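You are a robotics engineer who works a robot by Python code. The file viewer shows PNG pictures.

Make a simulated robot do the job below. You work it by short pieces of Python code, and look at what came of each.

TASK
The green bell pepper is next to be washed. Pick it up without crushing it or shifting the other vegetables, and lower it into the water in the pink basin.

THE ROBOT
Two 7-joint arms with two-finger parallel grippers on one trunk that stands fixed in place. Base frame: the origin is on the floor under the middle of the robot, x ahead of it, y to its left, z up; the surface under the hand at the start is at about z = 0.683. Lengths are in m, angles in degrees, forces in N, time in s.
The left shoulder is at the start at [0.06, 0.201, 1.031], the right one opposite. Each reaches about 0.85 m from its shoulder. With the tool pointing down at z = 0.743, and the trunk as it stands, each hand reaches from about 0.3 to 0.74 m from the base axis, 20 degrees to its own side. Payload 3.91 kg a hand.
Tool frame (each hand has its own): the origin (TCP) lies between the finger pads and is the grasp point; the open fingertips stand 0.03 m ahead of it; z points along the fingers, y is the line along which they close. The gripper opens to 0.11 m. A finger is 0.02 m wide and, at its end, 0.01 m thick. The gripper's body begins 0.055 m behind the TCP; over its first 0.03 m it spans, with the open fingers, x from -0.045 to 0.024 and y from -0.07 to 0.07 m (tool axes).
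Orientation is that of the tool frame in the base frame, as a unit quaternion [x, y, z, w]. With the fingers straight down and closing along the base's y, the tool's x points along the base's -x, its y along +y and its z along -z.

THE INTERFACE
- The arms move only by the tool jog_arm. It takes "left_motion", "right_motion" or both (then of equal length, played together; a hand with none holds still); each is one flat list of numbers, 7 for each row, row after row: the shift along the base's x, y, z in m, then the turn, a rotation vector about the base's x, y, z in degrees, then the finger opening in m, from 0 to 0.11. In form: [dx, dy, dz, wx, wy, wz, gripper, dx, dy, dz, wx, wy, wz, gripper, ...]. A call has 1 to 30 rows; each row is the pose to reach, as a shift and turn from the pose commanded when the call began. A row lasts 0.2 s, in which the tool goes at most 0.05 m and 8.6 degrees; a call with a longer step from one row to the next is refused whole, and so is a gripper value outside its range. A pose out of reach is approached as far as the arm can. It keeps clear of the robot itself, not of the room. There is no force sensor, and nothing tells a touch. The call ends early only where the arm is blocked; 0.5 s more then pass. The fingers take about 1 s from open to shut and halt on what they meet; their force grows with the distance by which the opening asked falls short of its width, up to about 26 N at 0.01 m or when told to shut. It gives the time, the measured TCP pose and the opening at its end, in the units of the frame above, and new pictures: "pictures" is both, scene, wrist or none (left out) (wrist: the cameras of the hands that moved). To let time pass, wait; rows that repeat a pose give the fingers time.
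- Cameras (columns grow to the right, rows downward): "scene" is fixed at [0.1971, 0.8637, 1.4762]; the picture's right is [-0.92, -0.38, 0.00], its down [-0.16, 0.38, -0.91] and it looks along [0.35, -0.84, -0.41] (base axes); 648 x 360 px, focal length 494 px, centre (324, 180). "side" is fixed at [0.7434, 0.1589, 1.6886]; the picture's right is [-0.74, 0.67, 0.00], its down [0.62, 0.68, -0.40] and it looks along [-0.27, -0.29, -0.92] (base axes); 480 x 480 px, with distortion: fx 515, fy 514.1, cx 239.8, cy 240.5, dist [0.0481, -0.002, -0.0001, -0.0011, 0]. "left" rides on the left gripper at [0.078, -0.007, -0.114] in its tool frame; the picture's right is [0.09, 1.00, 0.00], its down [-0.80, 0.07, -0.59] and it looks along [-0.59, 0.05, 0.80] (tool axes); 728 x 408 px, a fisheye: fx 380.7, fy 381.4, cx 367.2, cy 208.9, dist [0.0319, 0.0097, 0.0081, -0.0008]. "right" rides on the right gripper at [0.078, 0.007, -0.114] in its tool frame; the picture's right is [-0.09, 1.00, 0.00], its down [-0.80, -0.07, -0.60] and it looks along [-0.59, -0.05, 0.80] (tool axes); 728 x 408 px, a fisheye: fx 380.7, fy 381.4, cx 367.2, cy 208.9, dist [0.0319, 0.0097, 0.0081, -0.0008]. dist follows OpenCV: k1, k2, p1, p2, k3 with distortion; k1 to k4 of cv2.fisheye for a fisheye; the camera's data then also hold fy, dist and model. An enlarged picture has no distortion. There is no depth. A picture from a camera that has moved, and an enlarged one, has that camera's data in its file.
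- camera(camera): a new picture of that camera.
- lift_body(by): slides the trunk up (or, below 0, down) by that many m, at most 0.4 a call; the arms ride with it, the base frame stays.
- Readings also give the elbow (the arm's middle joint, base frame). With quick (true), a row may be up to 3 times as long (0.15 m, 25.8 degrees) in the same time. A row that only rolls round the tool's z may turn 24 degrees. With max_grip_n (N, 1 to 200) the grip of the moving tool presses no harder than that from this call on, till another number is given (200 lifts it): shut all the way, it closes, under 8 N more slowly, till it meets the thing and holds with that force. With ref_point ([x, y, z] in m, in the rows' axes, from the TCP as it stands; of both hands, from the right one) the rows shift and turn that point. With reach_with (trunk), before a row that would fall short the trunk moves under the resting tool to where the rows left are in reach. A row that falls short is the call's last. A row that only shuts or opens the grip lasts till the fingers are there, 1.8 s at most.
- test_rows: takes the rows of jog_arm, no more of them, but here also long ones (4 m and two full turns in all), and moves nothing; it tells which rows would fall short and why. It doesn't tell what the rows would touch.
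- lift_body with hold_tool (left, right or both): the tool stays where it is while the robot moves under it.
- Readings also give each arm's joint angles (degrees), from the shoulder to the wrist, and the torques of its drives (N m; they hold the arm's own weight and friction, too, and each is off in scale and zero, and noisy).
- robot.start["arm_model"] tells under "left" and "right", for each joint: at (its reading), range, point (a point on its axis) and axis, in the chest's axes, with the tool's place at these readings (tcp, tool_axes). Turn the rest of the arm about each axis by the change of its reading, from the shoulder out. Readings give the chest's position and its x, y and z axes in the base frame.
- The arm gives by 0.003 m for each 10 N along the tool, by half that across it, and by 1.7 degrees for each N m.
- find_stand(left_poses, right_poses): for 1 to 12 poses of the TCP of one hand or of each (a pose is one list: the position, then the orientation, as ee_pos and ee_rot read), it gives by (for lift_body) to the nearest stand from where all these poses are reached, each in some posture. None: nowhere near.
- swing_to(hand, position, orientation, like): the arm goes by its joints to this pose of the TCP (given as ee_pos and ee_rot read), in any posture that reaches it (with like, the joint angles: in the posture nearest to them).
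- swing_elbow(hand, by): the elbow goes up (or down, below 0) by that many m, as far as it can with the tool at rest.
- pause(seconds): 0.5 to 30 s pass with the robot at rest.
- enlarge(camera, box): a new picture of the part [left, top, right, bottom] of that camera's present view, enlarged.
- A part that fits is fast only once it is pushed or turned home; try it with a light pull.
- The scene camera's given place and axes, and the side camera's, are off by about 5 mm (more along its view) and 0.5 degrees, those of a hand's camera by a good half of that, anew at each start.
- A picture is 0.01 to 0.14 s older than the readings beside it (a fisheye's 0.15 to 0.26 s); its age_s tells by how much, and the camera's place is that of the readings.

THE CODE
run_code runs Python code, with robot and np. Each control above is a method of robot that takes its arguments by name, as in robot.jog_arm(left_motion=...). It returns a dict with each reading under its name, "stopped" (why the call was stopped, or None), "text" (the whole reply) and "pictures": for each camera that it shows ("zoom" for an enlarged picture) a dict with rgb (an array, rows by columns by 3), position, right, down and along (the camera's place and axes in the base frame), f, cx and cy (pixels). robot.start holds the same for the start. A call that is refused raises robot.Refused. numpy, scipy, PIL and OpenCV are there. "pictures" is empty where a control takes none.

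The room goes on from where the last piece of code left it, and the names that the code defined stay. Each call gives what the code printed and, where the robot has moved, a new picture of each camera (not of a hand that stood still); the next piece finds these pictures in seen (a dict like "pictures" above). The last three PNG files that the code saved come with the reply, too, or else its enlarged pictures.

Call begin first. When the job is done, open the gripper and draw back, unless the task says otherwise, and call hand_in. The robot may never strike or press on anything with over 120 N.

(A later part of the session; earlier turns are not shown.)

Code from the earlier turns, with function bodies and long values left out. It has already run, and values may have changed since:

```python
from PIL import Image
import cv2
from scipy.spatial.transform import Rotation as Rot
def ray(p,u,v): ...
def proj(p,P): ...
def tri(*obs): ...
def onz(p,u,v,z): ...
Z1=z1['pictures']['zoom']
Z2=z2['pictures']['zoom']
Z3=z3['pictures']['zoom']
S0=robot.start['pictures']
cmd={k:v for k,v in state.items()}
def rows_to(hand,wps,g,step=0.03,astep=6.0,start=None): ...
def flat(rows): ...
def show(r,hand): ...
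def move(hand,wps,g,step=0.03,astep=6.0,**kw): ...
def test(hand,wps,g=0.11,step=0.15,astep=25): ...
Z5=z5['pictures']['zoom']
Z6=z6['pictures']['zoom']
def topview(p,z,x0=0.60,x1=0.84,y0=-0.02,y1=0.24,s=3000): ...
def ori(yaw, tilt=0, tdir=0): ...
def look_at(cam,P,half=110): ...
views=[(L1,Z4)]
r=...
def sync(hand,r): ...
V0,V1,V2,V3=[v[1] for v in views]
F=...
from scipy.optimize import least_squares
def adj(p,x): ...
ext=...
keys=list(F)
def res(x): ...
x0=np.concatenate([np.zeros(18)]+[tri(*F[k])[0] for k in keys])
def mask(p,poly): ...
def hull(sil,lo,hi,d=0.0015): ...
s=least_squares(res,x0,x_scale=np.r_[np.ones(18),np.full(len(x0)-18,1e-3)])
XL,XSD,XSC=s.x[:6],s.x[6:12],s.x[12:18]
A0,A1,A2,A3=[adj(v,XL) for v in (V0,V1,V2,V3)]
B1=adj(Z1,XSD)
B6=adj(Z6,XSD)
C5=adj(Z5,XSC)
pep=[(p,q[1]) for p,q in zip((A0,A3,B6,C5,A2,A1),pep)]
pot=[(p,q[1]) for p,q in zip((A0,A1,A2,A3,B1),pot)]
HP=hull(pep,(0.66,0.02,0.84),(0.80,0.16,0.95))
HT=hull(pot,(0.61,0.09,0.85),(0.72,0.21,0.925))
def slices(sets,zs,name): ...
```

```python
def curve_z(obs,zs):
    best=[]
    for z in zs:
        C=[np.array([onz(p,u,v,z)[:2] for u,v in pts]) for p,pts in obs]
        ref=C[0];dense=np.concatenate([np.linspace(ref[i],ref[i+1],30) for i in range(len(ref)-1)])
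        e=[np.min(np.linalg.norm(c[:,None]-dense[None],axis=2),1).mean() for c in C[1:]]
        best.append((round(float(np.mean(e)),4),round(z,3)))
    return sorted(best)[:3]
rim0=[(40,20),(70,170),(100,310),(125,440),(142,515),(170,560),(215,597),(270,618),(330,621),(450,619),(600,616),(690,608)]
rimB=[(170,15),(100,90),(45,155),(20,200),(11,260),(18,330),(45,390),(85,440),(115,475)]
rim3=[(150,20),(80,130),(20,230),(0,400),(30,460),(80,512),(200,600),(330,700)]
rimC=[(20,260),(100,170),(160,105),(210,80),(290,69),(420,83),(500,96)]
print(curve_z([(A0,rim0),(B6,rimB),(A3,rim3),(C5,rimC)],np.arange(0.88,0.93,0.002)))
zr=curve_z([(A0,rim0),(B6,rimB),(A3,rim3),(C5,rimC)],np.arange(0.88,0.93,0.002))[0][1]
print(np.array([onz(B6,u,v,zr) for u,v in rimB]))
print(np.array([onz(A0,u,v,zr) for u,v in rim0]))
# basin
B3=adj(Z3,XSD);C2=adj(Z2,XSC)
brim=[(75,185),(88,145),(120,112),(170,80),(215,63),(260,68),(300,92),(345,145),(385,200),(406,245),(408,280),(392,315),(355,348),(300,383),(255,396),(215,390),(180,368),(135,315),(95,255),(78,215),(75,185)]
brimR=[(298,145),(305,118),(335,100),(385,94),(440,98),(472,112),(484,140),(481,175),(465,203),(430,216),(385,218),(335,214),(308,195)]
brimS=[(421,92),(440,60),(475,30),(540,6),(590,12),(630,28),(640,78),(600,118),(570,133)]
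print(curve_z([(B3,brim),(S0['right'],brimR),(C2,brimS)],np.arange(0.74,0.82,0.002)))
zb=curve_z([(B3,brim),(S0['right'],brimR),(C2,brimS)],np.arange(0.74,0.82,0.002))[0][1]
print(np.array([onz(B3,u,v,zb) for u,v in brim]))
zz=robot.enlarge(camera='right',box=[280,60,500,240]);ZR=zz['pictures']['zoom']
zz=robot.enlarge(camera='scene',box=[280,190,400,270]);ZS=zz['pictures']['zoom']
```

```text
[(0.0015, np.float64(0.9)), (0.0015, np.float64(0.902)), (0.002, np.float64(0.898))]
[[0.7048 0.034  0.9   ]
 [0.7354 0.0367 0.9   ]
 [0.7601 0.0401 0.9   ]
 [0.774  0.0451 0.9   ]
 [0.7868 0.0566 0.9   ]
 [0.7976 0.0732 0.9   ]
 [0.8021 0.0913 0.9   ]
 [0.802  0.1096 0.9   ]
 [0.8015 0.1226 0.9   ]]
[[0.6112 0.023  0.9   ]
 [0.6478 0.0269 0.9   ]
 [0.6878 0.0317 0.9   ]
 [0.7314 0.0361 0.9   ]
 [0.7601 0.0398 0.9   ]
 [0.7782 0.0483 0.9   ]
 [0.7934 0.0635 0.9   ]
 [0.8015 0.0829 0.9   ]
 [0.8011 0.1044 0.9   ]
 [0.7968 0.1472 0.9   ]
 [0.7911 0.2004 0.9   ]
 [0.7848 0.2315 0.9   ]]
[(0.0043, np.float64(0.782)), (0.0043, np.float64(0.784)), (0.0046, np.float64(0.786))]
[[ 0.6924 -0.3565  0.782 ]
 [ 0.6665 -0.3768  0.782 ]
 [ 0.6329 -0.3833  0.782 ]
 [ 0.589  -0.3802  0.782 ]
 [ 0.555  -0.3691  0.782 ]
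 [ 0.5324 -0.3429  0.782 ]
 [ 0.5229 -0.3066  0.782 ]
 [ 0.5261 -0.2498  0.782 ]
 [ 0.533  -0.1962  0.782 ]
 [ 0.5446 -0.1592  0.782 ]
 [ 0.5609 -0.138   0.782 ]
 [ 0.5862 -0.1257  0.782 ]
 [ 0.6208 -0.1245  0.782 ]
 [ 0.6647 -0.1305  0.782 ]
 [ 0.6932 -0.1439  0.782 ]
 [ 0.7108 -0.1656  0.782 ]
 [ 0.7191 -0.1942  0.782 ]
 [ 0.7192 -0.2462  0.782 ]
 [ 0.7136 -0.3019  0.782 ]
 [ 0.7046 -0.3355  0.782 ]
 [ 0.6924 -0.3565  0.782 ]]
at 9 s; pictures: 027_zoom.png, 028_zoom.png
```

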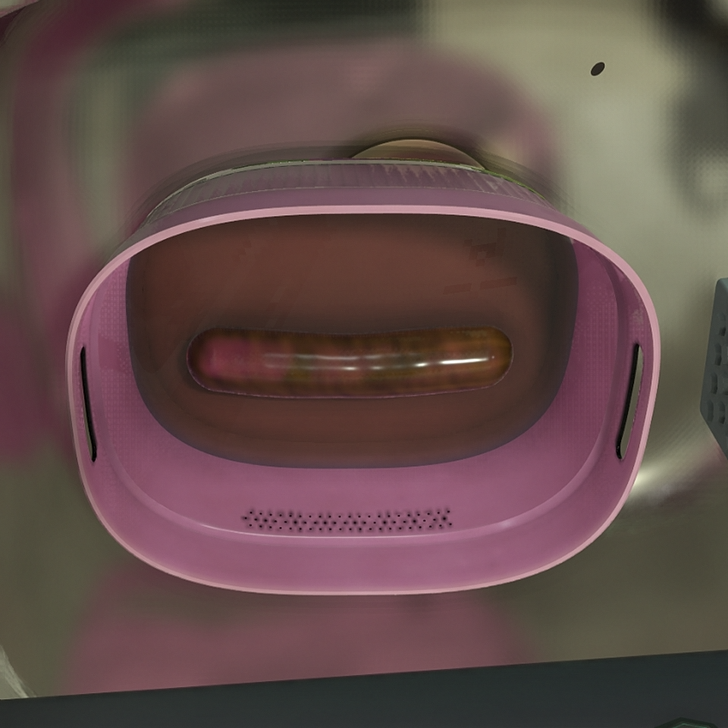

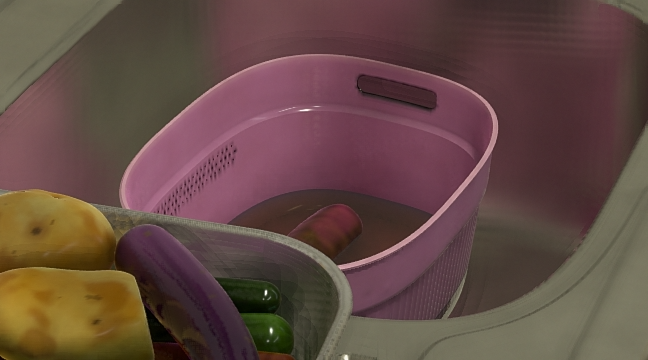

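```python
wB=[(130,240),(136,205),(160,175),(200,152),(240,139),(275,145),(310,168),(350,215),(380,265),(394,300)]
wR=[(130,262),(128,310),(135,370),(160,420),(220,455),(320,467),(420,464),(500,445),(550,400),(573,330),(578,260)]
wB2=[(230,388),(190,355),(160,315),(138,275),(130,240),(136,205),(160,175),(200,152),(240,139),(275,145),(310,168),(350,215),(380,265),(394,300)]
wS=[(230,222),(265,200),(310,190),(360,193),(400,203),(430,214)]
CS=adj(ZS,XSC)
print(curve_z([(B3,wB2),(ZR,wR[:8]),(CS,wS)],np.arange(0.66,0.76,0.002)))
print(curve_z([(B3,wB2),(CS,wS)],np.arange(0.66,0.76,0.002)))
print(curve_z([(B3,wB2),(ZR,wR[:8])],np.arange(0.66,0.76,0.002)))
print(np.array([onz(B3,u,v,0.705) for u,v in wB2]))
print('carrot',np.array([onz(B3,u,v,0.703) for u,v in [(190,197),(215,202),(240,243),(270,287),(305,325),(315,350),(295,369),(270,352),(220,293),(177,222)]]))
print(tri((B3,197,212),(ZR,213,358),(CS,340,217)))
def axes(R): return R.as_matrix().round(3).T
RG=ori(40,14,15)
print(axes(RG))
G=np.array([0.743,0.108,0.888])-0.015*RG.as_matrix()[:,2];print(G)
def pose(p,R): return [float(x) for x in list(p)+list(R.as_quat())]
print(robot.find_stand(left_poses=[pose(G,RG),pose(G+[0,0,0.1],RG)])['text'])
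for yaw in (-90,90,0):
  for t in (8,12,16,20):
    print(yaw,t,robot.find_stand(left_poses=[pose([0.585,-0.23,0.735],ori(yaw,t,-40))])['text'])
```

```text
[(0.0046, np.float64(0.69)), (0.0048, np.float64(0.688)), (0.005, np.float64(0.692))]
[(0.0022, np.float64(0.688)), (0.0024, np.float64(0.69)), (0.0033, np.float64(0.692))]
[(0.0061, np.float64(0.696)), (0.0063, np.float64(0.694)), (0.0063, np.float64(0.698))]
[[ 0.699  -0.1869  0.705 ]
 [ 0.7055 -0.2272  0.705 ]
 [ 0.7033 -0.2678  0.705 ]
 [ 0.6964 -0.3053  0.705 ]
 [ 0.6838 -0.333   0.705 ]
 [ 0.6627 -0.354   0.705 ]
 [ 0.6333 -0.3623  0.705 ]
 [ 0.5975 -0.3573  0.705 ]
 [ 0.5668 -0.345   0.705 ]
 [ 0.5493 -0.322   0.705 ]
 [ 0.5414 -0.2875  0.705 ]
 [ 0.5438 -0.2349  0.705 ]
 [ 0.5535 -0.1871  0.705 ]
 [ 0.564  -0.1581  0.705 ]]
carrot [[ 0.627  -0.3321  0.703 ]
 [ 0.615  -0.3155  0.703 ]
 [ 0.6219 -0.2747  0.703 ]
 [ 0.6272 -0.2305  0.703 ]
 [ 0.6266 -0.1886  0.703 ]
 [ 0.6335 -0.1682  0.703 ]
 [ 0.6539 -0.1666  0.703 ]
 [ 0.6595 -0.1896  0.703 ]
 [ 0.6586 -0.2523  0.703 ]
 [ 0.6474 -0.3218  0.703 ]]
(array([ 0.627 , -0.3196,  0.6987]), [0.0033, 0.002, 0.0034])
[[-0.74  -0.636 -0.219]
 [-0.631  0.769 -0.102]
 [ 0.234  0.063 -0.97 ]]
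[0.73949482 0.10706079 0.90255444]
by: None
-90 8 by: None
-90 12 by: None
-90 16 by: None
-90 20 by: -0.1
90 8 by: None
90 12 by: None
90 16 by: None
90 20 by: -0.1
0 8 by: None
0 12 by: None
0 16 by: None
0 20 by: -0.1
at 9 s; pictures: scene, side
```

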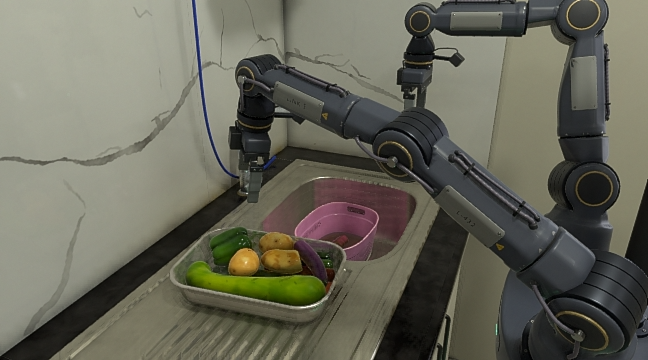

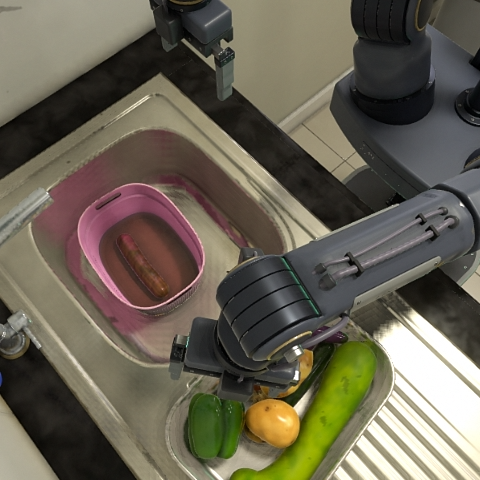

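```python
AM=robot.start['arm_model']
def fk(hand,q,chest):
    m=AM[hand];pts=[np.array(p,float) for p in m['point']];axs=[np.array(a,float)/np.linalg.norm(a) for a in m['axis']]
    tcp=np.array(m['tcp'],float);T=np.array(m['tool_axes'],float).T
    for i in range(7):
        R=Rot.from_rotvec(axs[i]*np.radians(q[i]-m['at'][i])).as_matrix();o=pts[i]
        for j in range(i+1,7): pts[j]=o+R@(pts[j]-o);axs[j]=R@axs[j]
        tcp=o+R@(tcp-o);T=R@T
    return tcp+chest,T,[p+chest for p in pts]
t,T,P=fk('left',r['left_joint angles'],np.array(r['chest position']));print(t,r['left_ee_pos'])
for q4 in (2,5,10,15,20,30):
    t,T,P=fk('left',[0,60,0,q4,0,90,0],np.zeros(3));print(q4,np.linalg.norm(P[5]-P[1]),np.linalg.norm(t-P[5]))
for tl,td in [(14,15),(16,15),(18,15),(20,15),(22,15),(16,0),(18,0),(20,30),(22,30),(24,30),(24,40),(28,40)]:
    R=ori(40,tl,td);g=np.array([0.743,0.108,0.888])-0.015*R.as_matrix()[:,2]
    w=g-0.205*R.as_matrix()[:,2]
    print(tl,td,np.hypot(w[0]-0.0595,w[1]-0.2015).round(3),w[2].round(3),robot.find_stand(left_poses=[pose(g,R)])['text'])
test('left',[(G+[0,0,0.1],RG),(G,RG)])
```

```text
[0.68452862 0.0808835  1.07291433] [0.6883, 0.0799, 1.0693]
2 0.6498384180346026 0.20500061288010687
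5 0.6493221576236544 0.20500061288010693
10 0.64747470492755 0.2050006128801068
15 0.6443967459621693 0.20500061288010693
20 0.6400941686109289 0.20500061288010682
30 0.6278504131729564 0.2050006128801069
14 15 0.641 1.101 by: None
16 15 0.634 1.099 by: None
18 15 0.628 1.097 by: None
20 15 0.621 1.095 by: None
22 15 0.615 1.092 by: 0.0
16 0 0.63 1.099 by: None
18 0 0.623 1.097 by: None
20 30 0.632 1.095 by: None
22 30 0.627 1.092 by: None
24 30 0.622 1.089 by: None
24 40 0.633 1.089 by: None
28 40 0.625 1.082 by: None
left hand would fall short: row 1 (row 1: joint 4 at its end (1 is at the shoulder); short by 0.033 m and 2.0 degrees; another posture of the arm reaches the last pose; with reach_with the robot looks for a place from which the rows are in reach)
at 9 s; pictures: scene, side
```

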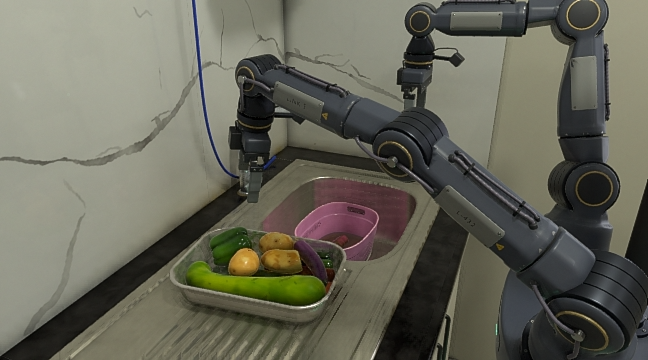

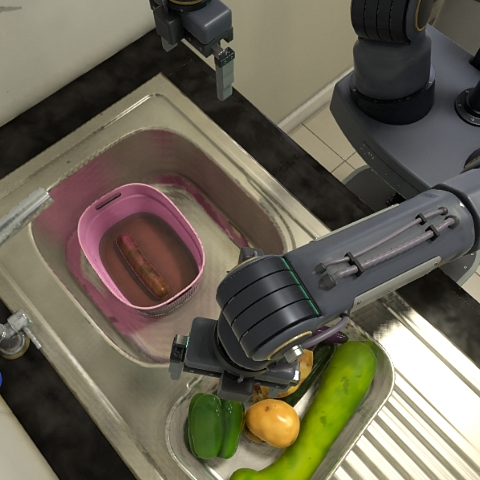

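```python
SC=adj(S0['scene'],XSC);SD=adj(S0['side'],XSD)
print('wall',[onz(SC,u,v,0.853) for u,v in [(287,147),(485,175),(380,160),(100,303),(200,213),(440,290),(410,355)]])
print('wall side',[onz(SD,u,v,0.853) for u,v in [(0,128),(155,28),(230,88),(300,150),(440,300)]])
print('sink edge',np.array([onz(SD,u,v,0.853) for u,v in [(120,137),(150,129),(180,136),(220,168),(260,206),(282,235),(286,258),(272,285),(220,332),(180,358),(150,362),(120,345),(60,285),(32,235),(40,200)]]))
print('tray',np.array([onz(SD,u,v,0.90) for u,v in [(270,296),(298,288),(320,295),(380,347),(394,375)]]))
a=robot.enlarge(camera='scene',box=[380,0,480,125])
a=robot.enlarge(camera='scene',box=[210,45,330,210])
a=robot.enlarge(camera='side',box=[135,0,255,120])
```

```text
wall [array([ 0.9309, -0.5745,  0.853 ]), array([ 0.2678, -0.5928,  0.853 ]), array([ 0.5978, -0.5849,  0.853 ]), array([0.893, 0.319, 0.853]), array([ 0.9284, -0.059 ,  0.853 ]), array([0.2902, 0.0258, 0.853 ]), array([0.3044, 0.2228, 0.853 ])]
wall side [array([ 0.6809, -0.5921,  0.853 ]), array([ 0.2993, -0.5943,  0.853 ]), array([ 0.286 , -0.3697,  0.853 ]), array([ 0.2849, -0.1698,  0.853 ]), array([0.3214, 0.1991, 0.853 ])]
sink edge [[ 0.5224 -0.4235  0.853 ]
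 [ 0.4679 -0.3997  0.853 ]
 [ 0.435  -0.3483  0.853 ]
 [ 0.4249 -0.2426  0.853 ]
 [ 0.424  -0.1333  0.853 ]
 [ 0.4345 -0.0646  0.853 ]
 [ 0.46   -0.0283  0.853 ]
 [ 0.5124 -0.0088  0.853 ]
 [ 0.6318 -0.0074  0.853 ]
 [ 0.7072 -0.0189  0.853 ]
 [ 0.7466 -0.0463  0.853 ]
 [ 0.7655 -0.1004  0.853 ]
 [ 0.7788 -0.2506  0.853 ]
 [ 0.762  -0.3607  0.853 ]
 [ 0.7126 -0.4101  0.853 ]]
tray [[0.5404 0.0119 0.9   ]
 [0.4977 0.0324 0.9   ]
 [0.4799 0.0642 0.9   ]
 [0.4715 0.1834 0.9   ]
 [0.4875 0.2251 0.9   ]]
at 9 s; pictures: 057_zoom.png, 058_zoom.png, 059_zoom.png
```

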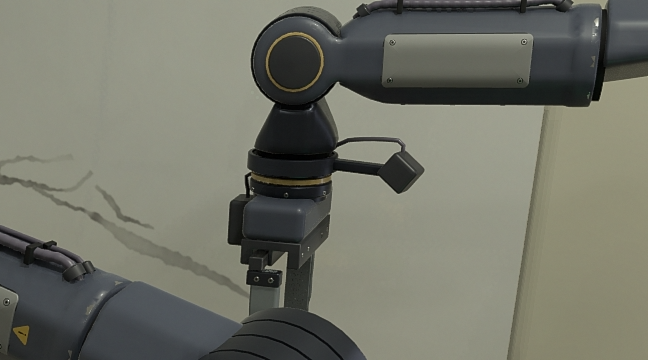

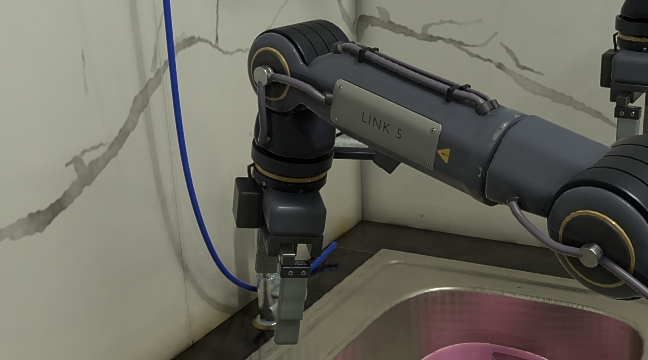

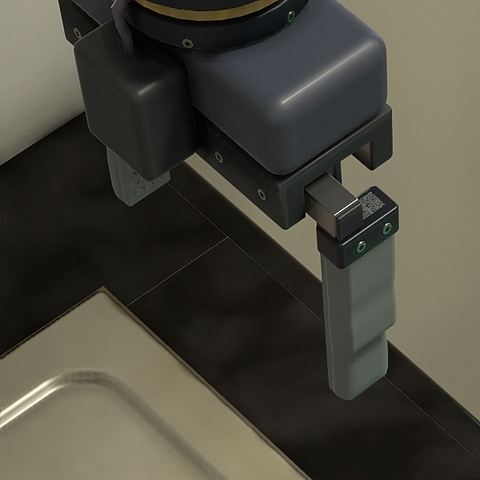

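```python
t=test('right',[([0.33,-0.41,1.17],ori(30))])
if 'every row' in t['text']:
    rr=move('right',[([0.33,-0.41,1.17],ori(30))],0.11);sync('right',rr)
wp=[([0.56,0.0,1.05],ori(0)),([0.55,-0.10,0.98],ori(-60))]
test('left',wp)
```

```text
every row is in reach
t 11.6 stopped None pos [0.3302, -0.4098, 1.1708] rot [-0.259, 0.966, -0.001, 0.003] w 0.11
  q [-3.6, -5.3, -17.5, 84.0, -21.0, 95.2, -47.0] tau [-1.21, -4.94, 2.46, -6.4, -0.08, -0.01, 0.09] elbow [0.0296, -0.3202, 1.3479] chest [0.001, -0.0004, 1.0312]
every row is in reach
at 12 s; pictures: scene, right, side
```

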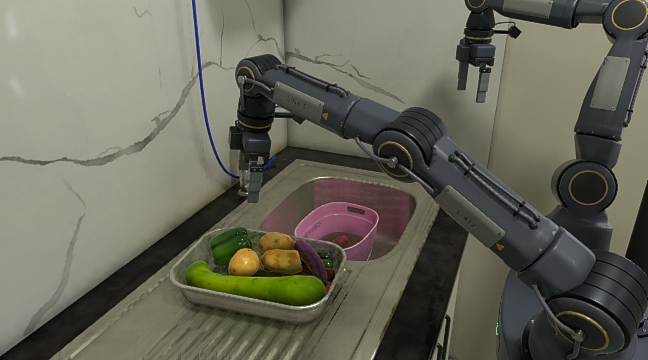

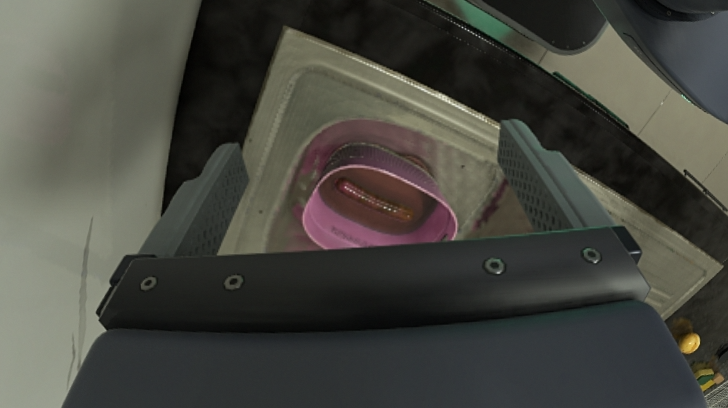

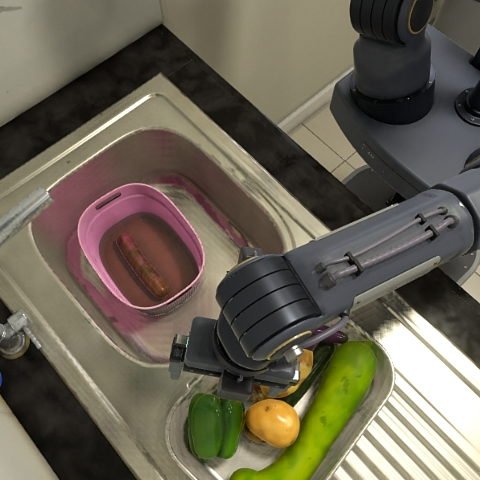

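```python
r=move('left',[([0.56,0.0,1.05],ori(0)),([0.56,-0.12,0.98],ori(-75))],0.11,astep=7);sync('left',r)
robot.pause(seconds=0.5)
BC=[0.61,-0.25,0.72]
bv=[look_at('left',BC,135)]
wp=[([0.52,-0.19,0.94],ori(-10))]
t=test('left',wp)
if 'every row' in t['text']:
    r=move('left',wp,0.11);sync('left',r);robot.pause(seconds=0.5)
    bv.append(look_at('left',BC,160))
```

```text
t 16.0 stopped None pos [0.5593, -0.118, 0.9813] rot [0.609, 0.793, -0.004, 0.001] w 0.1099
  q [-30.8, 67.6, 13.5, 40.3, -28.0, 86.1, -32.3] tau [-5.4, -19.41, 2.45, -5.13, 0.04, 0.09, -0.1] elbow [0.3259, 0.0957, 1.2045] chest [0.0012, -0.0019, 1.0311]
every row is in reach
t 19.2 stopped None pos [0.5188, -0.1913, 0.9397] rot [0.083, 0.997, 0.002, -0.003] w 0.1099
  q [-40.6, 74.1, 3.2, 38.3, -18.2, 82.1, 37.2] tau [-5.5, -19.64, 1.74, -5.48, 0.06, 0.1, -0.11] elbow [0.3046, 0.036, 1.1906] chest [0.0011, -0.0021, 1.0311]
at 20 s; pictures: scene, left, side, 067_zoom.png, 072_zoom.png
```

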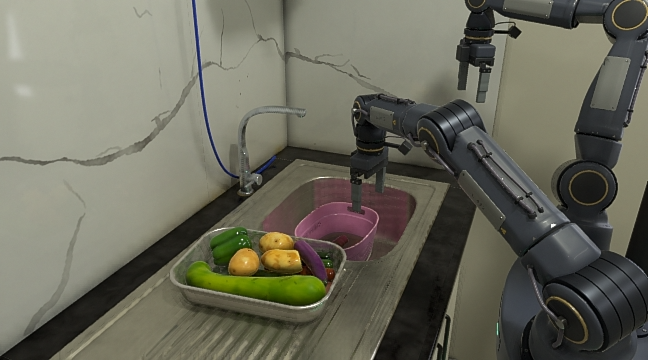

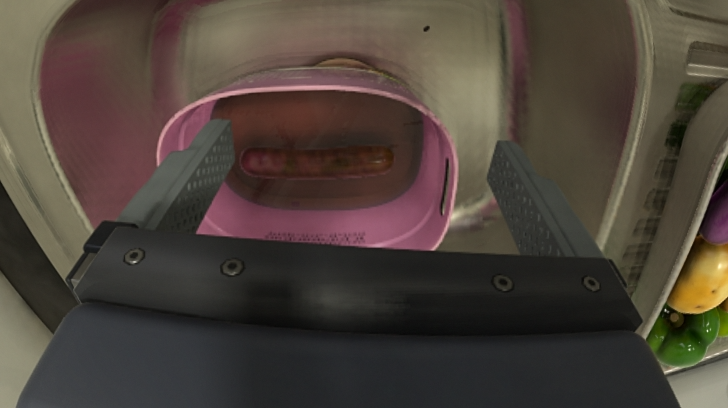

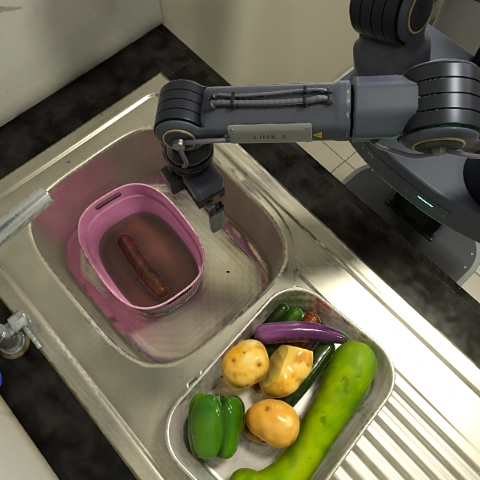

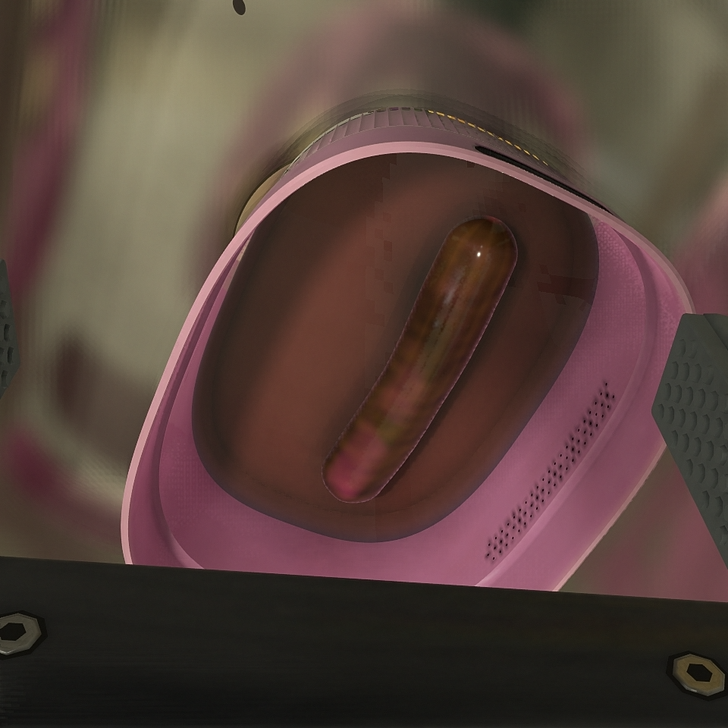

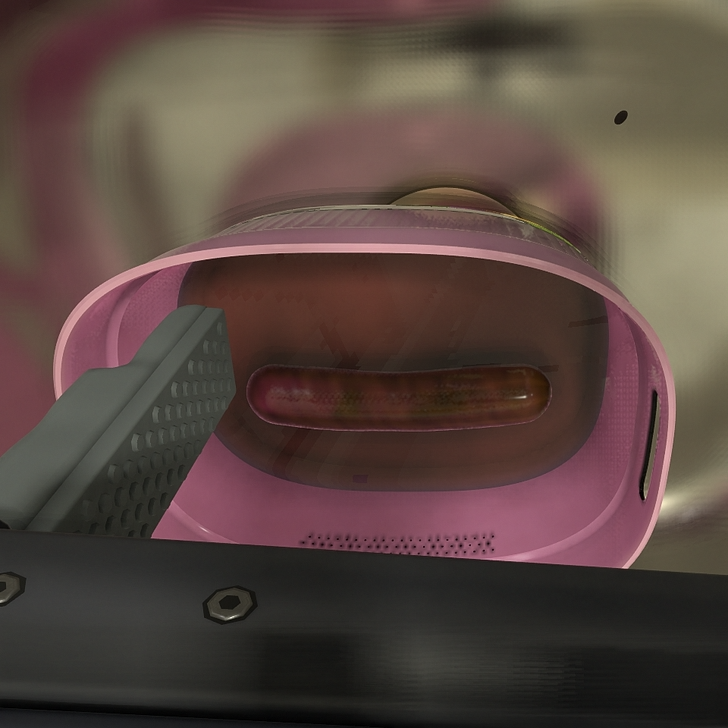

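```python
D0,D1=[adj(b[1],XL) for b in bv]
print('sink dot',tri((D0,239,6),(D1,621,117)),tri((D0,239,6),(D1,621,117),(B3,473,298)))
w0=[(245,245),(215,320),(193,385),(196,440),(220,490),(280,520),(360,541),(420,532),(470,495),(520,430),(570,350),(597,280),(595,230)]
w1=[(215,440),(255,468),(320,485),(420,491),(500,486),(560,465),(595,420),(608,360),(606,310)]
zs=np.arange(0.66,0.76,0.001)
print('water',curve_z([(D0,w0),(D1,w1[:7])],zs),curve_z([(B3,wB2),(D0,w0[:11])],zs),curve_z([(B3,wB2),(D1,w1[:6])],zs))
r0=[(126,555),(126,500),(150,410),(190,310),(235,238),(290,180),(350,152),(410,146),(470,155),(560,190),(640,240),(685,295)]
r1=[(57,385),(62,335),(100,290),(170,260),(260,248),(400,247),(500,255),(590,283),(645,325),(670,380),(671,450),(655,525)]
print('rim',curve_z([(B3,brim),(D0,r0)],np.arange(0.74,0.82,0.001)),curve_z([(B3,brim),(D1,r1)],np.arange(0.74,0.82,0.001)),curve_z([(D1,r1),(D0,r0[1:10])],np.arange(0.74,0.82,0.001)))
print('carrot ends',tri((D0,353,473),(D1,276,394)),tri((D0,482,250),(D1,522,396)),tri((D0,353,473),(D1,276,394),(B3,197,216)),tri((D0,482,250),(D1,522,396),(B3,293,346)))
kw=dict(x0=0.50,x1=0.74,y0=-0.40,y1=-0.11,s=2000)
Image.fromarray(np.hstack([topview(p,0.69,**kw) for p in (D0,D1,B3)])).save('b.png')
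```

```text
sink dot (array([ 0.5112, -0.1278,  0.6639]), [0.0014, 0.0014]) (array([ 0.5107, -0.1282,  0.6686]), [0.002, 0.0015, 0.0011])
water [(0.0054, np.float64(0.686)), (0.0054, np.float64(0.687)), (0.0055, np.float64(0.685))] [(0.0017, np.float64(0.692)), (0.0017, np.float64(0.693)), (0.0017, np.float64(0.694))] [(0.0063, np.float64(0.691)), (0.0063, np.float64(0.692)), (0.0063, np.float64(0.693))]
rim [(0.0019, np.float64(0.78)), (0.0019, np.float64(0.786)), (0.002, np.float64(0.776))] [(0.0026, np.float64(0.779)), (0.0026, np.float64(0.78)), (0.0026, np.float64(0.781))] [(0.0008, np.float64(0.782)), (0.0009, np.float64(0.781)), (0.0009, np.float64(0.783))]
carrot ends (array([ 0.6336, -0.3261,  0.6817]), [0.0005, 0.0005]) (array([ 0.6467, -0.1851,  0.6829]), [0.0, 0.0]) (array([ 0.6316, -0.3237,  0.686 ]), [0.0013, 0.0007, 0.0007]) (array([ 0.6434, -0.1846,  0.6903]), [0.0023, 0.0008, 0.0017])
at 20 s; pictures: b.png
```

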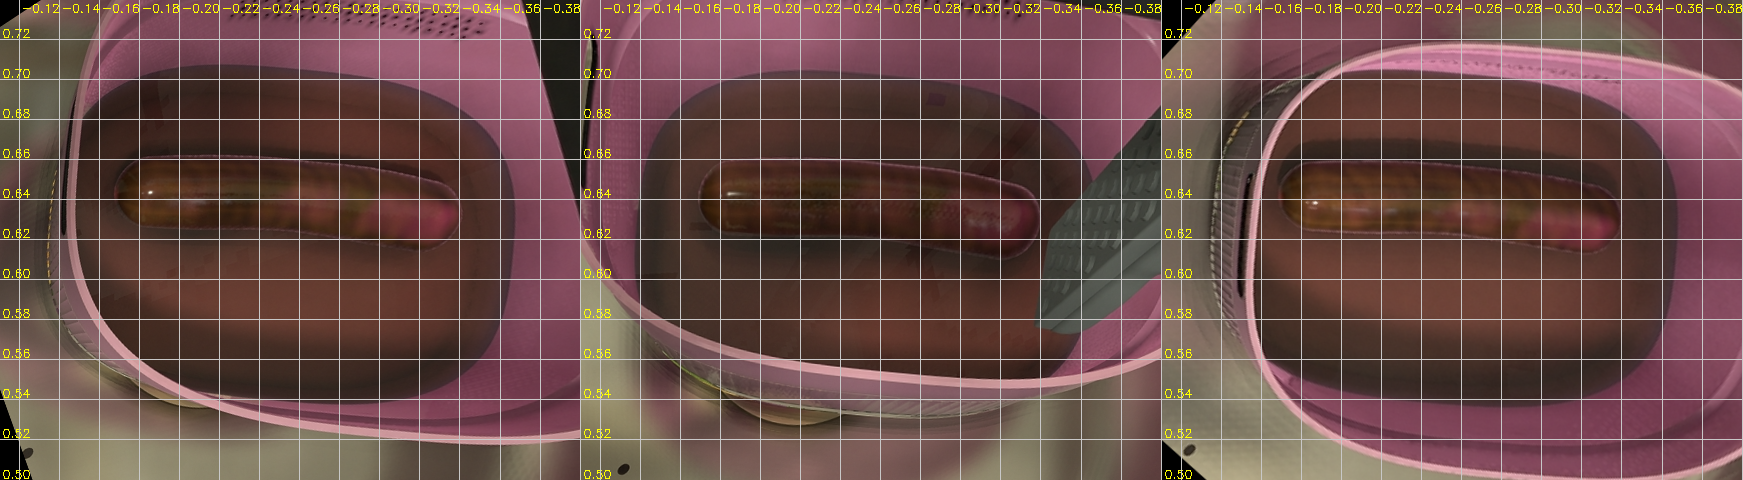

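```python
print([onz(C2,u,v,0.90) for u,v in [(75,212),(110,240),(260,270),(430,299)]])
print([onz(C2,u,v,0.853) for u,v in [(135,287),(260,312),(430,338)]])
from scipy.spatial import cKDTree
rimT=np.array([onz(A0,u,v,0.90)[:2] for u,v in rim0])
rimT=np.concatenate([np.linspace(rimT[i],rimT[i+1],20,endpoint=False) for i in range(len(rimT)-1)])
tn=np.gradient(rimT,axis=0);tn/=np.linalg.norm(tn,axis=1)[:,None];nin=np.stack([-tn[:,1],tn[:,0]],1)
if (nin[100]@(np.array([0.7,0.12])-rimT[100]))<0: nin=-nin
WALL=np.concatenate([np.c_[rimT+nin*(0.003+0.35*(0.90-z)),np.full(len(rimT),z)] for z in np.arange(0.855,0.903,0.002)])
def box(x,y,z,d=0.002):
    G=np.stack(np.meshgrid(*[np.linspace(a,b,max(2,int((b-a)/d)+1)) for a,b in (x,y,z)],indexing='ij'),-1).reshape(-1,3);return G
def finger(sg,w):
    P=np.concatenate([box((-0.01,0.01),(0,0.010),(0.01,0.03)),box((-0.01,0.01),(0,0.015),(-0.055,0.01))])
    P[:,1]=sg*(P[:,1]+w/2);return P
TP,TT,TW=cKDTree(HP),cKDTree(HT),cKDTree(WALL)
def evalg(c,yaw,tl,td,w):
    R=ori(yaw,tl,td);M=R.as_matrix();g=np.array(c)-0.015*M[:,2]
    o=[]
    for sg in(1,-1):
        P=finger(sg,w)@M.T+g
        o+=[TP.query(P)[0].min(),(TT if sg>0 else TW).query(P)[0].min(),P[:,2].min()]
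    L=(HP-g)@M;k=(abs(L[:,0])<0.01)&(L[:,2]<0.03)
    wr=g-0.205*M[:,2]
    return np.round(o,4),np.round([L[k,1].min(),L[k,1].max()],4),np.hypot(wr[0]-0.0595,wr[1]-0.2015).round(3)
for c in ([0.741,0.106,0.888],[0.743,0.108,0.888],[0.745,0.110,0.888],[0.743,0.108,0.892]):
    for yaw,tl,td in ((40,17,15),(36,17,15),(40,19,25)):
        print(c,yaw,tl,td,*evalg(c,yaw,tl,td,0.084))
```

```text
[array([0.775 , 0.2474, 0.9   ]), array([0.7326, 0.2643, 0.9   ]), array([0.6214, 0.253 , 0.9   ]), array([0.5056, 0.2365, 0.9   ])]
[array([0.7271, 0.2524, 0.853 ]), array([0.6323, 0.2417, 0.853 ]), array([0.514, 0.221, 0.853])]
[0.741, 0.106, 0.888] 40 17 15 [2.000e-03 1.000e-04 8.646e-01 1.500e-03 2.600e-03 8.762e-01] [-0.0401  0.0401] 0.629
[0.741, 0.106, 0.888] 36 17 15 [3.100e-03 2.000e-04 8.655e-01 4.000e-04 3.000e-03 8.753e-01] [-0.0419  0.0392] 0.629
[0.741, 0.106, 0.888] 40 19 25 [2.300e-03 1.000e-04 8.663e-01 1.400e-03 1.900e-03 8.742e-01] [-0.0404  0.0399] 0.629
[0.743, 0.108, 0.888] 40 17 15 [2.900e-03 2.000e-04 8.646e-01 2.100e-03 1.500e-03 8.762e-01] [-0.0402  0.0393] 0.631
[0.743, 0.108, 0.888] 36 17 15 [3.400e-03 5.000e-04 8.655e-01 7.000e-04 2.100e-03 8.753e-01] [-0.0416  0.0387] 0.631
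[0.743, 0.108, 0.888] 40 19 25 [3.000e-03 2.000e-04 8.663e-01 1.900e-03 9.000e-04 8.742e-01] [-0.0401  0.0391] 0.631
[0.745, 0.11, 0.888] 40 17 15 [3.000e-03 5.000e-04 8.646e-01 2.000e-03 7.000e-04 8.762e-01] [-0.0395  0.039 ] 0.633
[0.745, 0.11, 0.888] 36 17 15 [0.004  0.0025 0.8655 0.0011 0.0012 0.8753] [-0.0412  0.038 ] 0.633
[0.745, 0.11, 0.888] 40 19 25 [3.300e-03 3.000e-04 8.663e-01 2.100e-03 6.000e-04 8.742e-01] [-0.04    0.0383] 0.632
[0.743, 0.108, 0.892] 40 17 15 [2.200e-03 2.000e-04 8.686e-01 2.400e-03 2.800e-03 8.802e-01] [-0.0393  0.0398] 0.631
[0.743, 0.108, 0.892] 36 17 15 [0.003  0.0013 0.8695 0.0014 0.0034 0.8793] [-0.0407  0.0389] 0.631
[0.743, 0.108, 0.892] 40 19 25 [2.900e-03 4.000e-04 8.703e-01 2.400e-03 2.200e-03 8.782e-01] [-0.0398  0.0394] 0.631
at 20 s; pictures: none, as the robot has not moved
```

```python
from scipy.ndimage import distance_transform_edt, map_coordinates
LO=np.array([0.60,-0.0,0.83]);DD=0.0015;SH=(160,150,110)
def sdf(H):
    m=np.zeros(SH,bool);I=np.round((H-LO)/DD).astype(int);ok=((I>=0)&(I<SH)).all(1);m[tuple(I[ok].T)]=True
    from scipy.ndimage import binary_closing
    m|=binary_closing(m) if len(H)>20000 else m
    return (distance_transform_edt(~m)-distance_transform_edt(m))*DD
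HPc=HP[(HP[:,2]<0.932)&(HP[:,2]>0.852)]
SP,ST,SW=sdf(HPc),sdf(HT),sdf(WALL)
def q(S,P): return map_coordinates(S,((P-LO)/DD).T,order=1,mode='nearest').min()
def fing(sg,w):
    P=np.concatenate([box((-0.01,0.01),(0,0.010),(0.01,0.03),0.003),box((-0.01,0.01),(0,0.015),(-0.03,0.01),0.003)])
    P[:,1]=sg*(P[:,1]+w/2);return P
def ev(x):
    c=x[:3];yaw,tl,td,w=x[3:]
    R=ori(yaw,tl,td);M=R.as_matrix();g=np.array(c)-0.015*M[:,2]
    Pa=fing(1,w)@M.T+g;Pb=fing(-1,w)@M.T+g
    wr=g-0.205*M[:,2]
    off=(np.array(c[:2])-[0.731,0.097])@[0.73,0.68]
    return np.array([q(SP,Pa),q(ST,Pa),q(SP,Pb),q(SW,Pb)]),np.hypot(wr[0]-0.0595,wr[1]-0.2015),off,(g+M@[0,w/2,0.03])[2],(g+M@[0,-w/2,0.03])[2]
from scipy.optimize import differential_evolution
for maxoff in (0.015,0.019,0.023):
    def cost(x):
        cl,h,off,za,zb_=ev(x)
        return -min(cl+[0,0,0,0.0015])+max(0,h-0.638)+max(0,off-maxoff)+max(0,zb_-0.881)+max(0,za-0.879)
    o=differential_evolution(cost,[(0.735,0.755),(0.10,0.12),(0.883,0.90),(28,44),(12,22),(-25,35),(0.078,0.092)],seed=1,maxiter=60,popsize=12,tol=1e-3,polish=False)
    print(maxoff,o.x.round(4),[np.round(a,4) for a in ev(o.x)])
```

```text
0.015 [ 0.7431  0.1049  0.8941 33.7775 19.0606 29.6897  0.0861] [array([0.0033, 0.0032, 0.0029, 0.0014]), np.float64(0.6351), np.float64(0.0142), np.float64(0.879), np.float64(0.881)]
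0.019 [ 0.7447  0.1069  0.8937 35.712  18.9813 31.4164  0.0852] [array([0.0034, 0.0035, 0.0033, 0.0017]), np.float64(0.6379), np.float64(0.0168), np.float64(0.8784), np.float64(0.8805)]
0.023 [ 0.7442  0.1106  0.8933 33.8429 17.1491 26.3697  0.0916] [array([0.0099, 0.004 , 0.0031, 0.0016]), np.float64(0.6379), np.float64(0.0189), np.float64(0.8773), np.float64(0.8808)]
at 20 s; pictures: none, as the robot has not moved
```

```python
xg=np.array([0.7445,0.1075,0.892,35,19,29,0.086])
RG=ori(*xg[3:6]);MG=RG.as_matrix();G=xg[:3]-0.015*MG[:,2];print(G,ev(xg))
for nm,d in (('vert',np.array([0,0,1.])),('axis',-MG[:,2]),('mid',(np.array([0,0,1.])-MG[:,2])/2)):
    print(nm,[ev(np.r_[xg[:3]+d*h,xg[3:]])[0].round(4).tolist() for h in (0.005,0.01,0.02,0.03)])
r=move('left',[([0.54,-0.12,1.02],ori(0)),([0.60,0.05,1.03],ori(25,8,25))],0.11);sync('left',r)
r=robot.lift_body(by=0.085);show(r,'left');sync('left',r);sync('right',r)
UP=(np.array([0,0,1.])-MG[:,2])/2
test('left',[(G+UP*0.10,RG),(G+UP*0.05,RG),(G,RG)])
```

```text
[0.74022878 0.10513242 0.90618278] (array([0.00440458, 0.00328053, 0.00276085, 0.00042773]), np.float64(0.635528282872188), np.float64(0.016995000000000048), np.float64(0.8763538823944157), np.float64(0.8792805603376048))
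vert [[0.0045, 0.0051, 0.0035, 0.0019], [0.0047, 0.0072, 0.004, 0.0031], [0.0059, 0.0111, 0.0054, 0.0066], [0.0076, 0.0149, 0.0088, 0.0113]]
axis [[0.0044, 0.0037, 0.0026, 0.0025], [0.0048, 0.0042, 0.0028, 0.0048], [0.0059, 0.0051, 0.0029, 0.0081], [0.0078, 0.0061, 0.0044, 0.011]]
mid [[0.0044, 0.0044, 0.0031, 0.0022], [0.0048, 0.0056, 0.0034, 0.004], [0.0062, 0.008, 0.004, 0.0082], [0.0078, 0.0103, 0.0065, 0.0116]]
t 22.3 stopped None pos [0.6019, 0.0514, 1.0302] rot [-0.214, 0.975, 0.016, 0.065] w 0.1099
  q [-25.9, 50.3, -5.9, 55.1, -20.4, 77.8, 50.5] tau [-6.26, -16.16, 1.38, -5.87, -0.19, -0.02, -0.04] elbow [0.2938, 0.167, 1.2736] chest [0.0013, -0.0015, 1.0315]
t 23.8 stopped None pos [0.6029, 0.0512, 1.1145] rot [-0.213, 0.975, 0.016, 0.067] w 0.1099
  q [-25.6, 50.3, -5.0, 55.1, -21.1, 77.9, 50.8] tau [-6.0, -16.92, 1.84, -5.82, -0.08, 0.02, -0.09] elbow [0.2958, 0.1687, 1.3576] chest [0.0037, -0.002, 1.1163]
every row is in reach
at 24 s; pictures: scene, right, left, side
```

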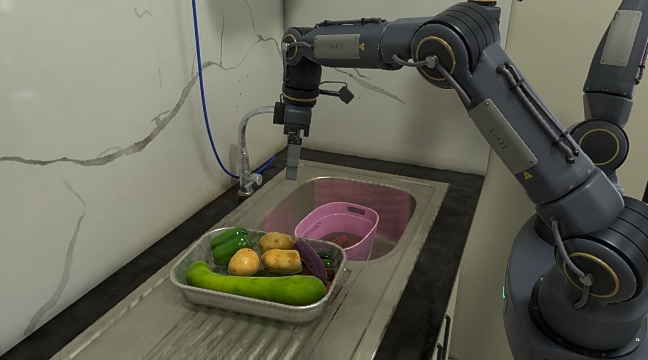

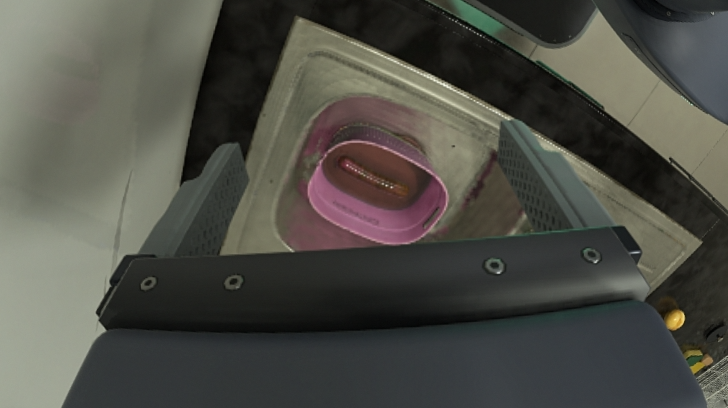

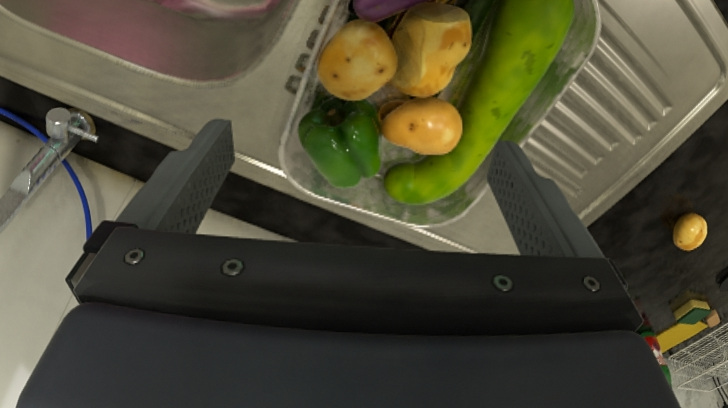

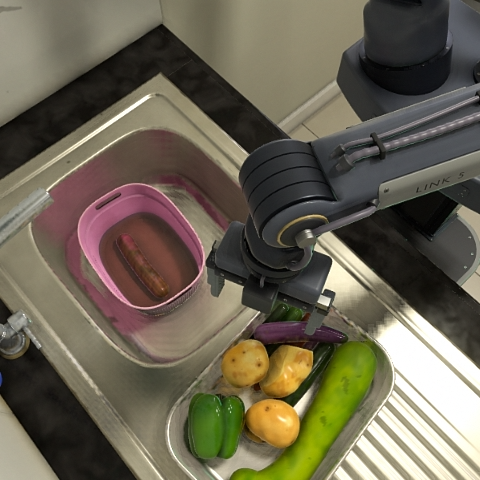

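```python
ref_side=robot.enlarge(camera='side',box=[160,280,400,480])['pictures']['zoom']
r=move('left',[(G+[-0.015,-0.008,0.11],RG),(G+[0,0,0.06],RG)],0.086,step=0.02,astep=4)
r=robot.pause(seconds=0.5);show(r,'left')
def tool(r,h='left'): return np.array(r[h+'_ee_pos']),Rot.from_quat(r[h+'_ee_rot']).as_matrix()
def overlay(p,poses,w,extra=None):
    im=p['rgb'].copy()
    for (g,M),col in poses:
        for sg in(1,-1):
            for zt in (0.03,0.01):
                P=np.array([[-0.01,sg*w/2,zt],[0.01,sg*w/2,zt],[0.01,sg*(w/2+0.01),zt],[-0.01,sg*(w/2+0.01),zt]])@M.T+g
                cv2.polylines(im,[np.round(proj(p,P)).astype(np.int32)],True,col,1)
    if extra is not None:
        for u,v in proj(p,extra): cv2.circle(im,(int(round(u)),int(round(v))),3,(0,255,255),1)
    return im
FP=s.x[18:].reshape(-1,3)
pl=adj(robot.enlarge(camera='left',box=[160,0,560,300])['pictures']['zoom'],XL)
ps=adj(robot.enlarge(camera='scene',box=[180,180,300,290])['pictures']['zoom'],XSC)
Image.fromarray(overlay(pl,[(tool(r),(255,0,0)),((G,MG),(255,255,255))],r['left_width'],FP)).save('o1.png')
Image.fromarray(overlay(ps,[(tool(r),(255,0,0)),((G,MG),(255,255,255))],r['left_width'],FP)).save('o2.png')
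```

```text
t 26.7 stopped None pos [0.7395, 0.1048, 0.9669] rot [-0.296, 0.94, 0.033, 0.164] w 0.0861
  q [-14.7, 77.6, -10.5, 26.7, -23.7, 66.6, 53.1] tau [-7.61, -21.42, 0.51, -5.7, -0.24, -0.26, -0.02] elbow [0.3796, 0.1503, 1.2147] chest [0.0039, -0.0019, 1.1164]
t 27.2 stopped None pos [0.7394, 0.1049, 0.9672] rot [-0.296, 0.94, 0.033, 0.164] w 0.0861
  q [-14.8, 77.5, -10.5, 26.8, -23.7, 66.5, 53.1] tau [-7.3, -21.62, 0.66, -5.71, -0.24, -0.23, -0.07] elbow [0.3785, 0.146, 1.2151] chest [0.0039, -0.002, 1.1164]
at 27 s; pictures: scene, left, side, o1.png, o2.png
```

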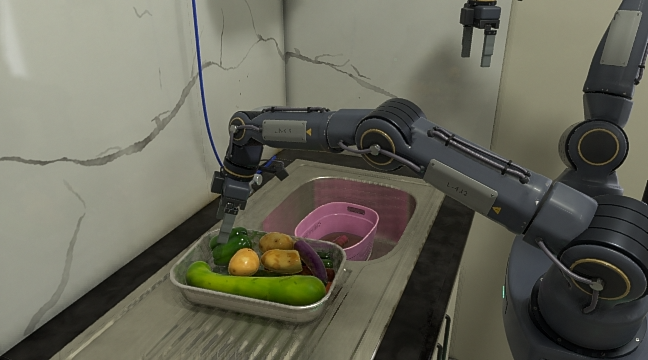

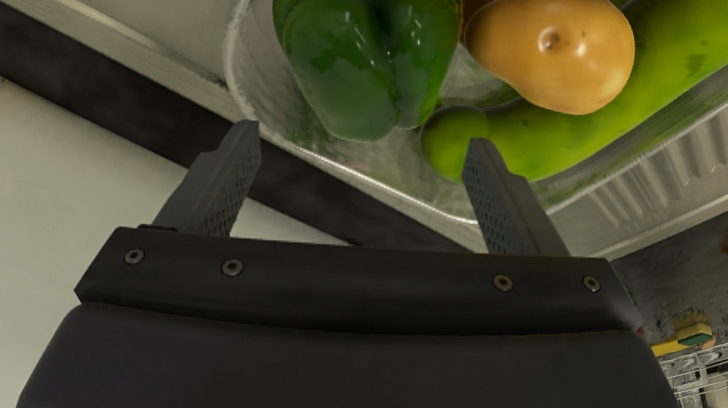

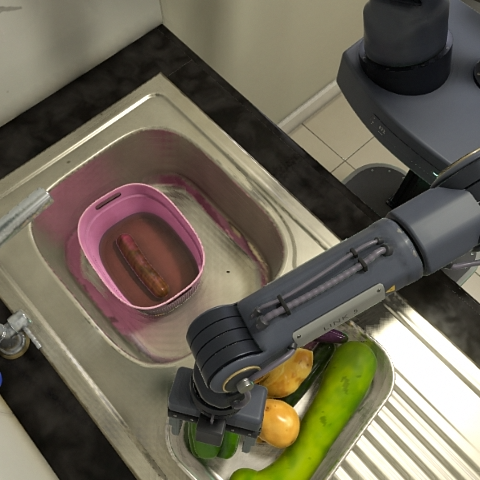

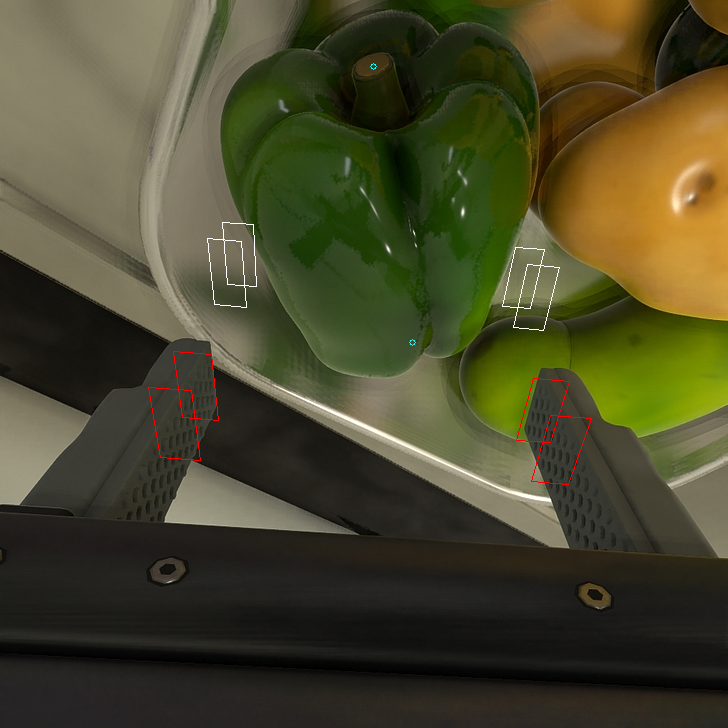

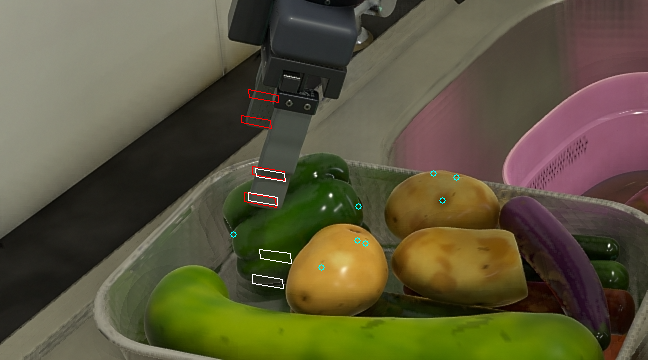

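```python
G2=G+np.array([0.002,0.0012,0])
r=move('left',[(G2+[0,0,0.022],RG)],0.086,step=0.008)
r=robot.pause(seconds=0.5);show(r,'left')
pl=adj(robot.enlarge(camera='left',box=[160,0,560,300])['pictures']['zoom'],XL)
ps=adj(robot.enlarge(camera='scene',box=[190,205,290,290])['pictures']['zoom'],XSC)
pd=robot.enlarge(camera='side',box=[155,350,285,480])
```

```text
t 28.6 stopped None pos [0.7404, 0.1071, 0.9294] rot [-0.296, 0.94, 0.033, 0.164] w 0.0861
  q [-13.6, 80.6, -10.8, 26.9, -23.8, 63.0, 53.9] tau [-7.52, -21.77, 0.47, -5.53, -0.22, -0.29, -0.04] elbow [0.3853, 0.1463, 1.1948] chest [0.004, -0.002, 1.1164]
t 29.1 stopped None pos [0.7403, 0.107, 0.9296] rot [-0.296, 0.94, 0.033, 0.164] w 0.0861
  q [-13.6, 80.6, -10.8, 27.0, -23.8, 63.1, 53.9] tau [-7.29, -21.27, 0.55, -5.8, -0.24, -0.24, -0.07] elbow [0.3853, 0.1463, 1.1948] chest [0.0039, -0.002, 1.1164]
at 29 s; pictures: scene, left, side, 086_zoom.png, 087_zoom.png, 088_zoom.png
```

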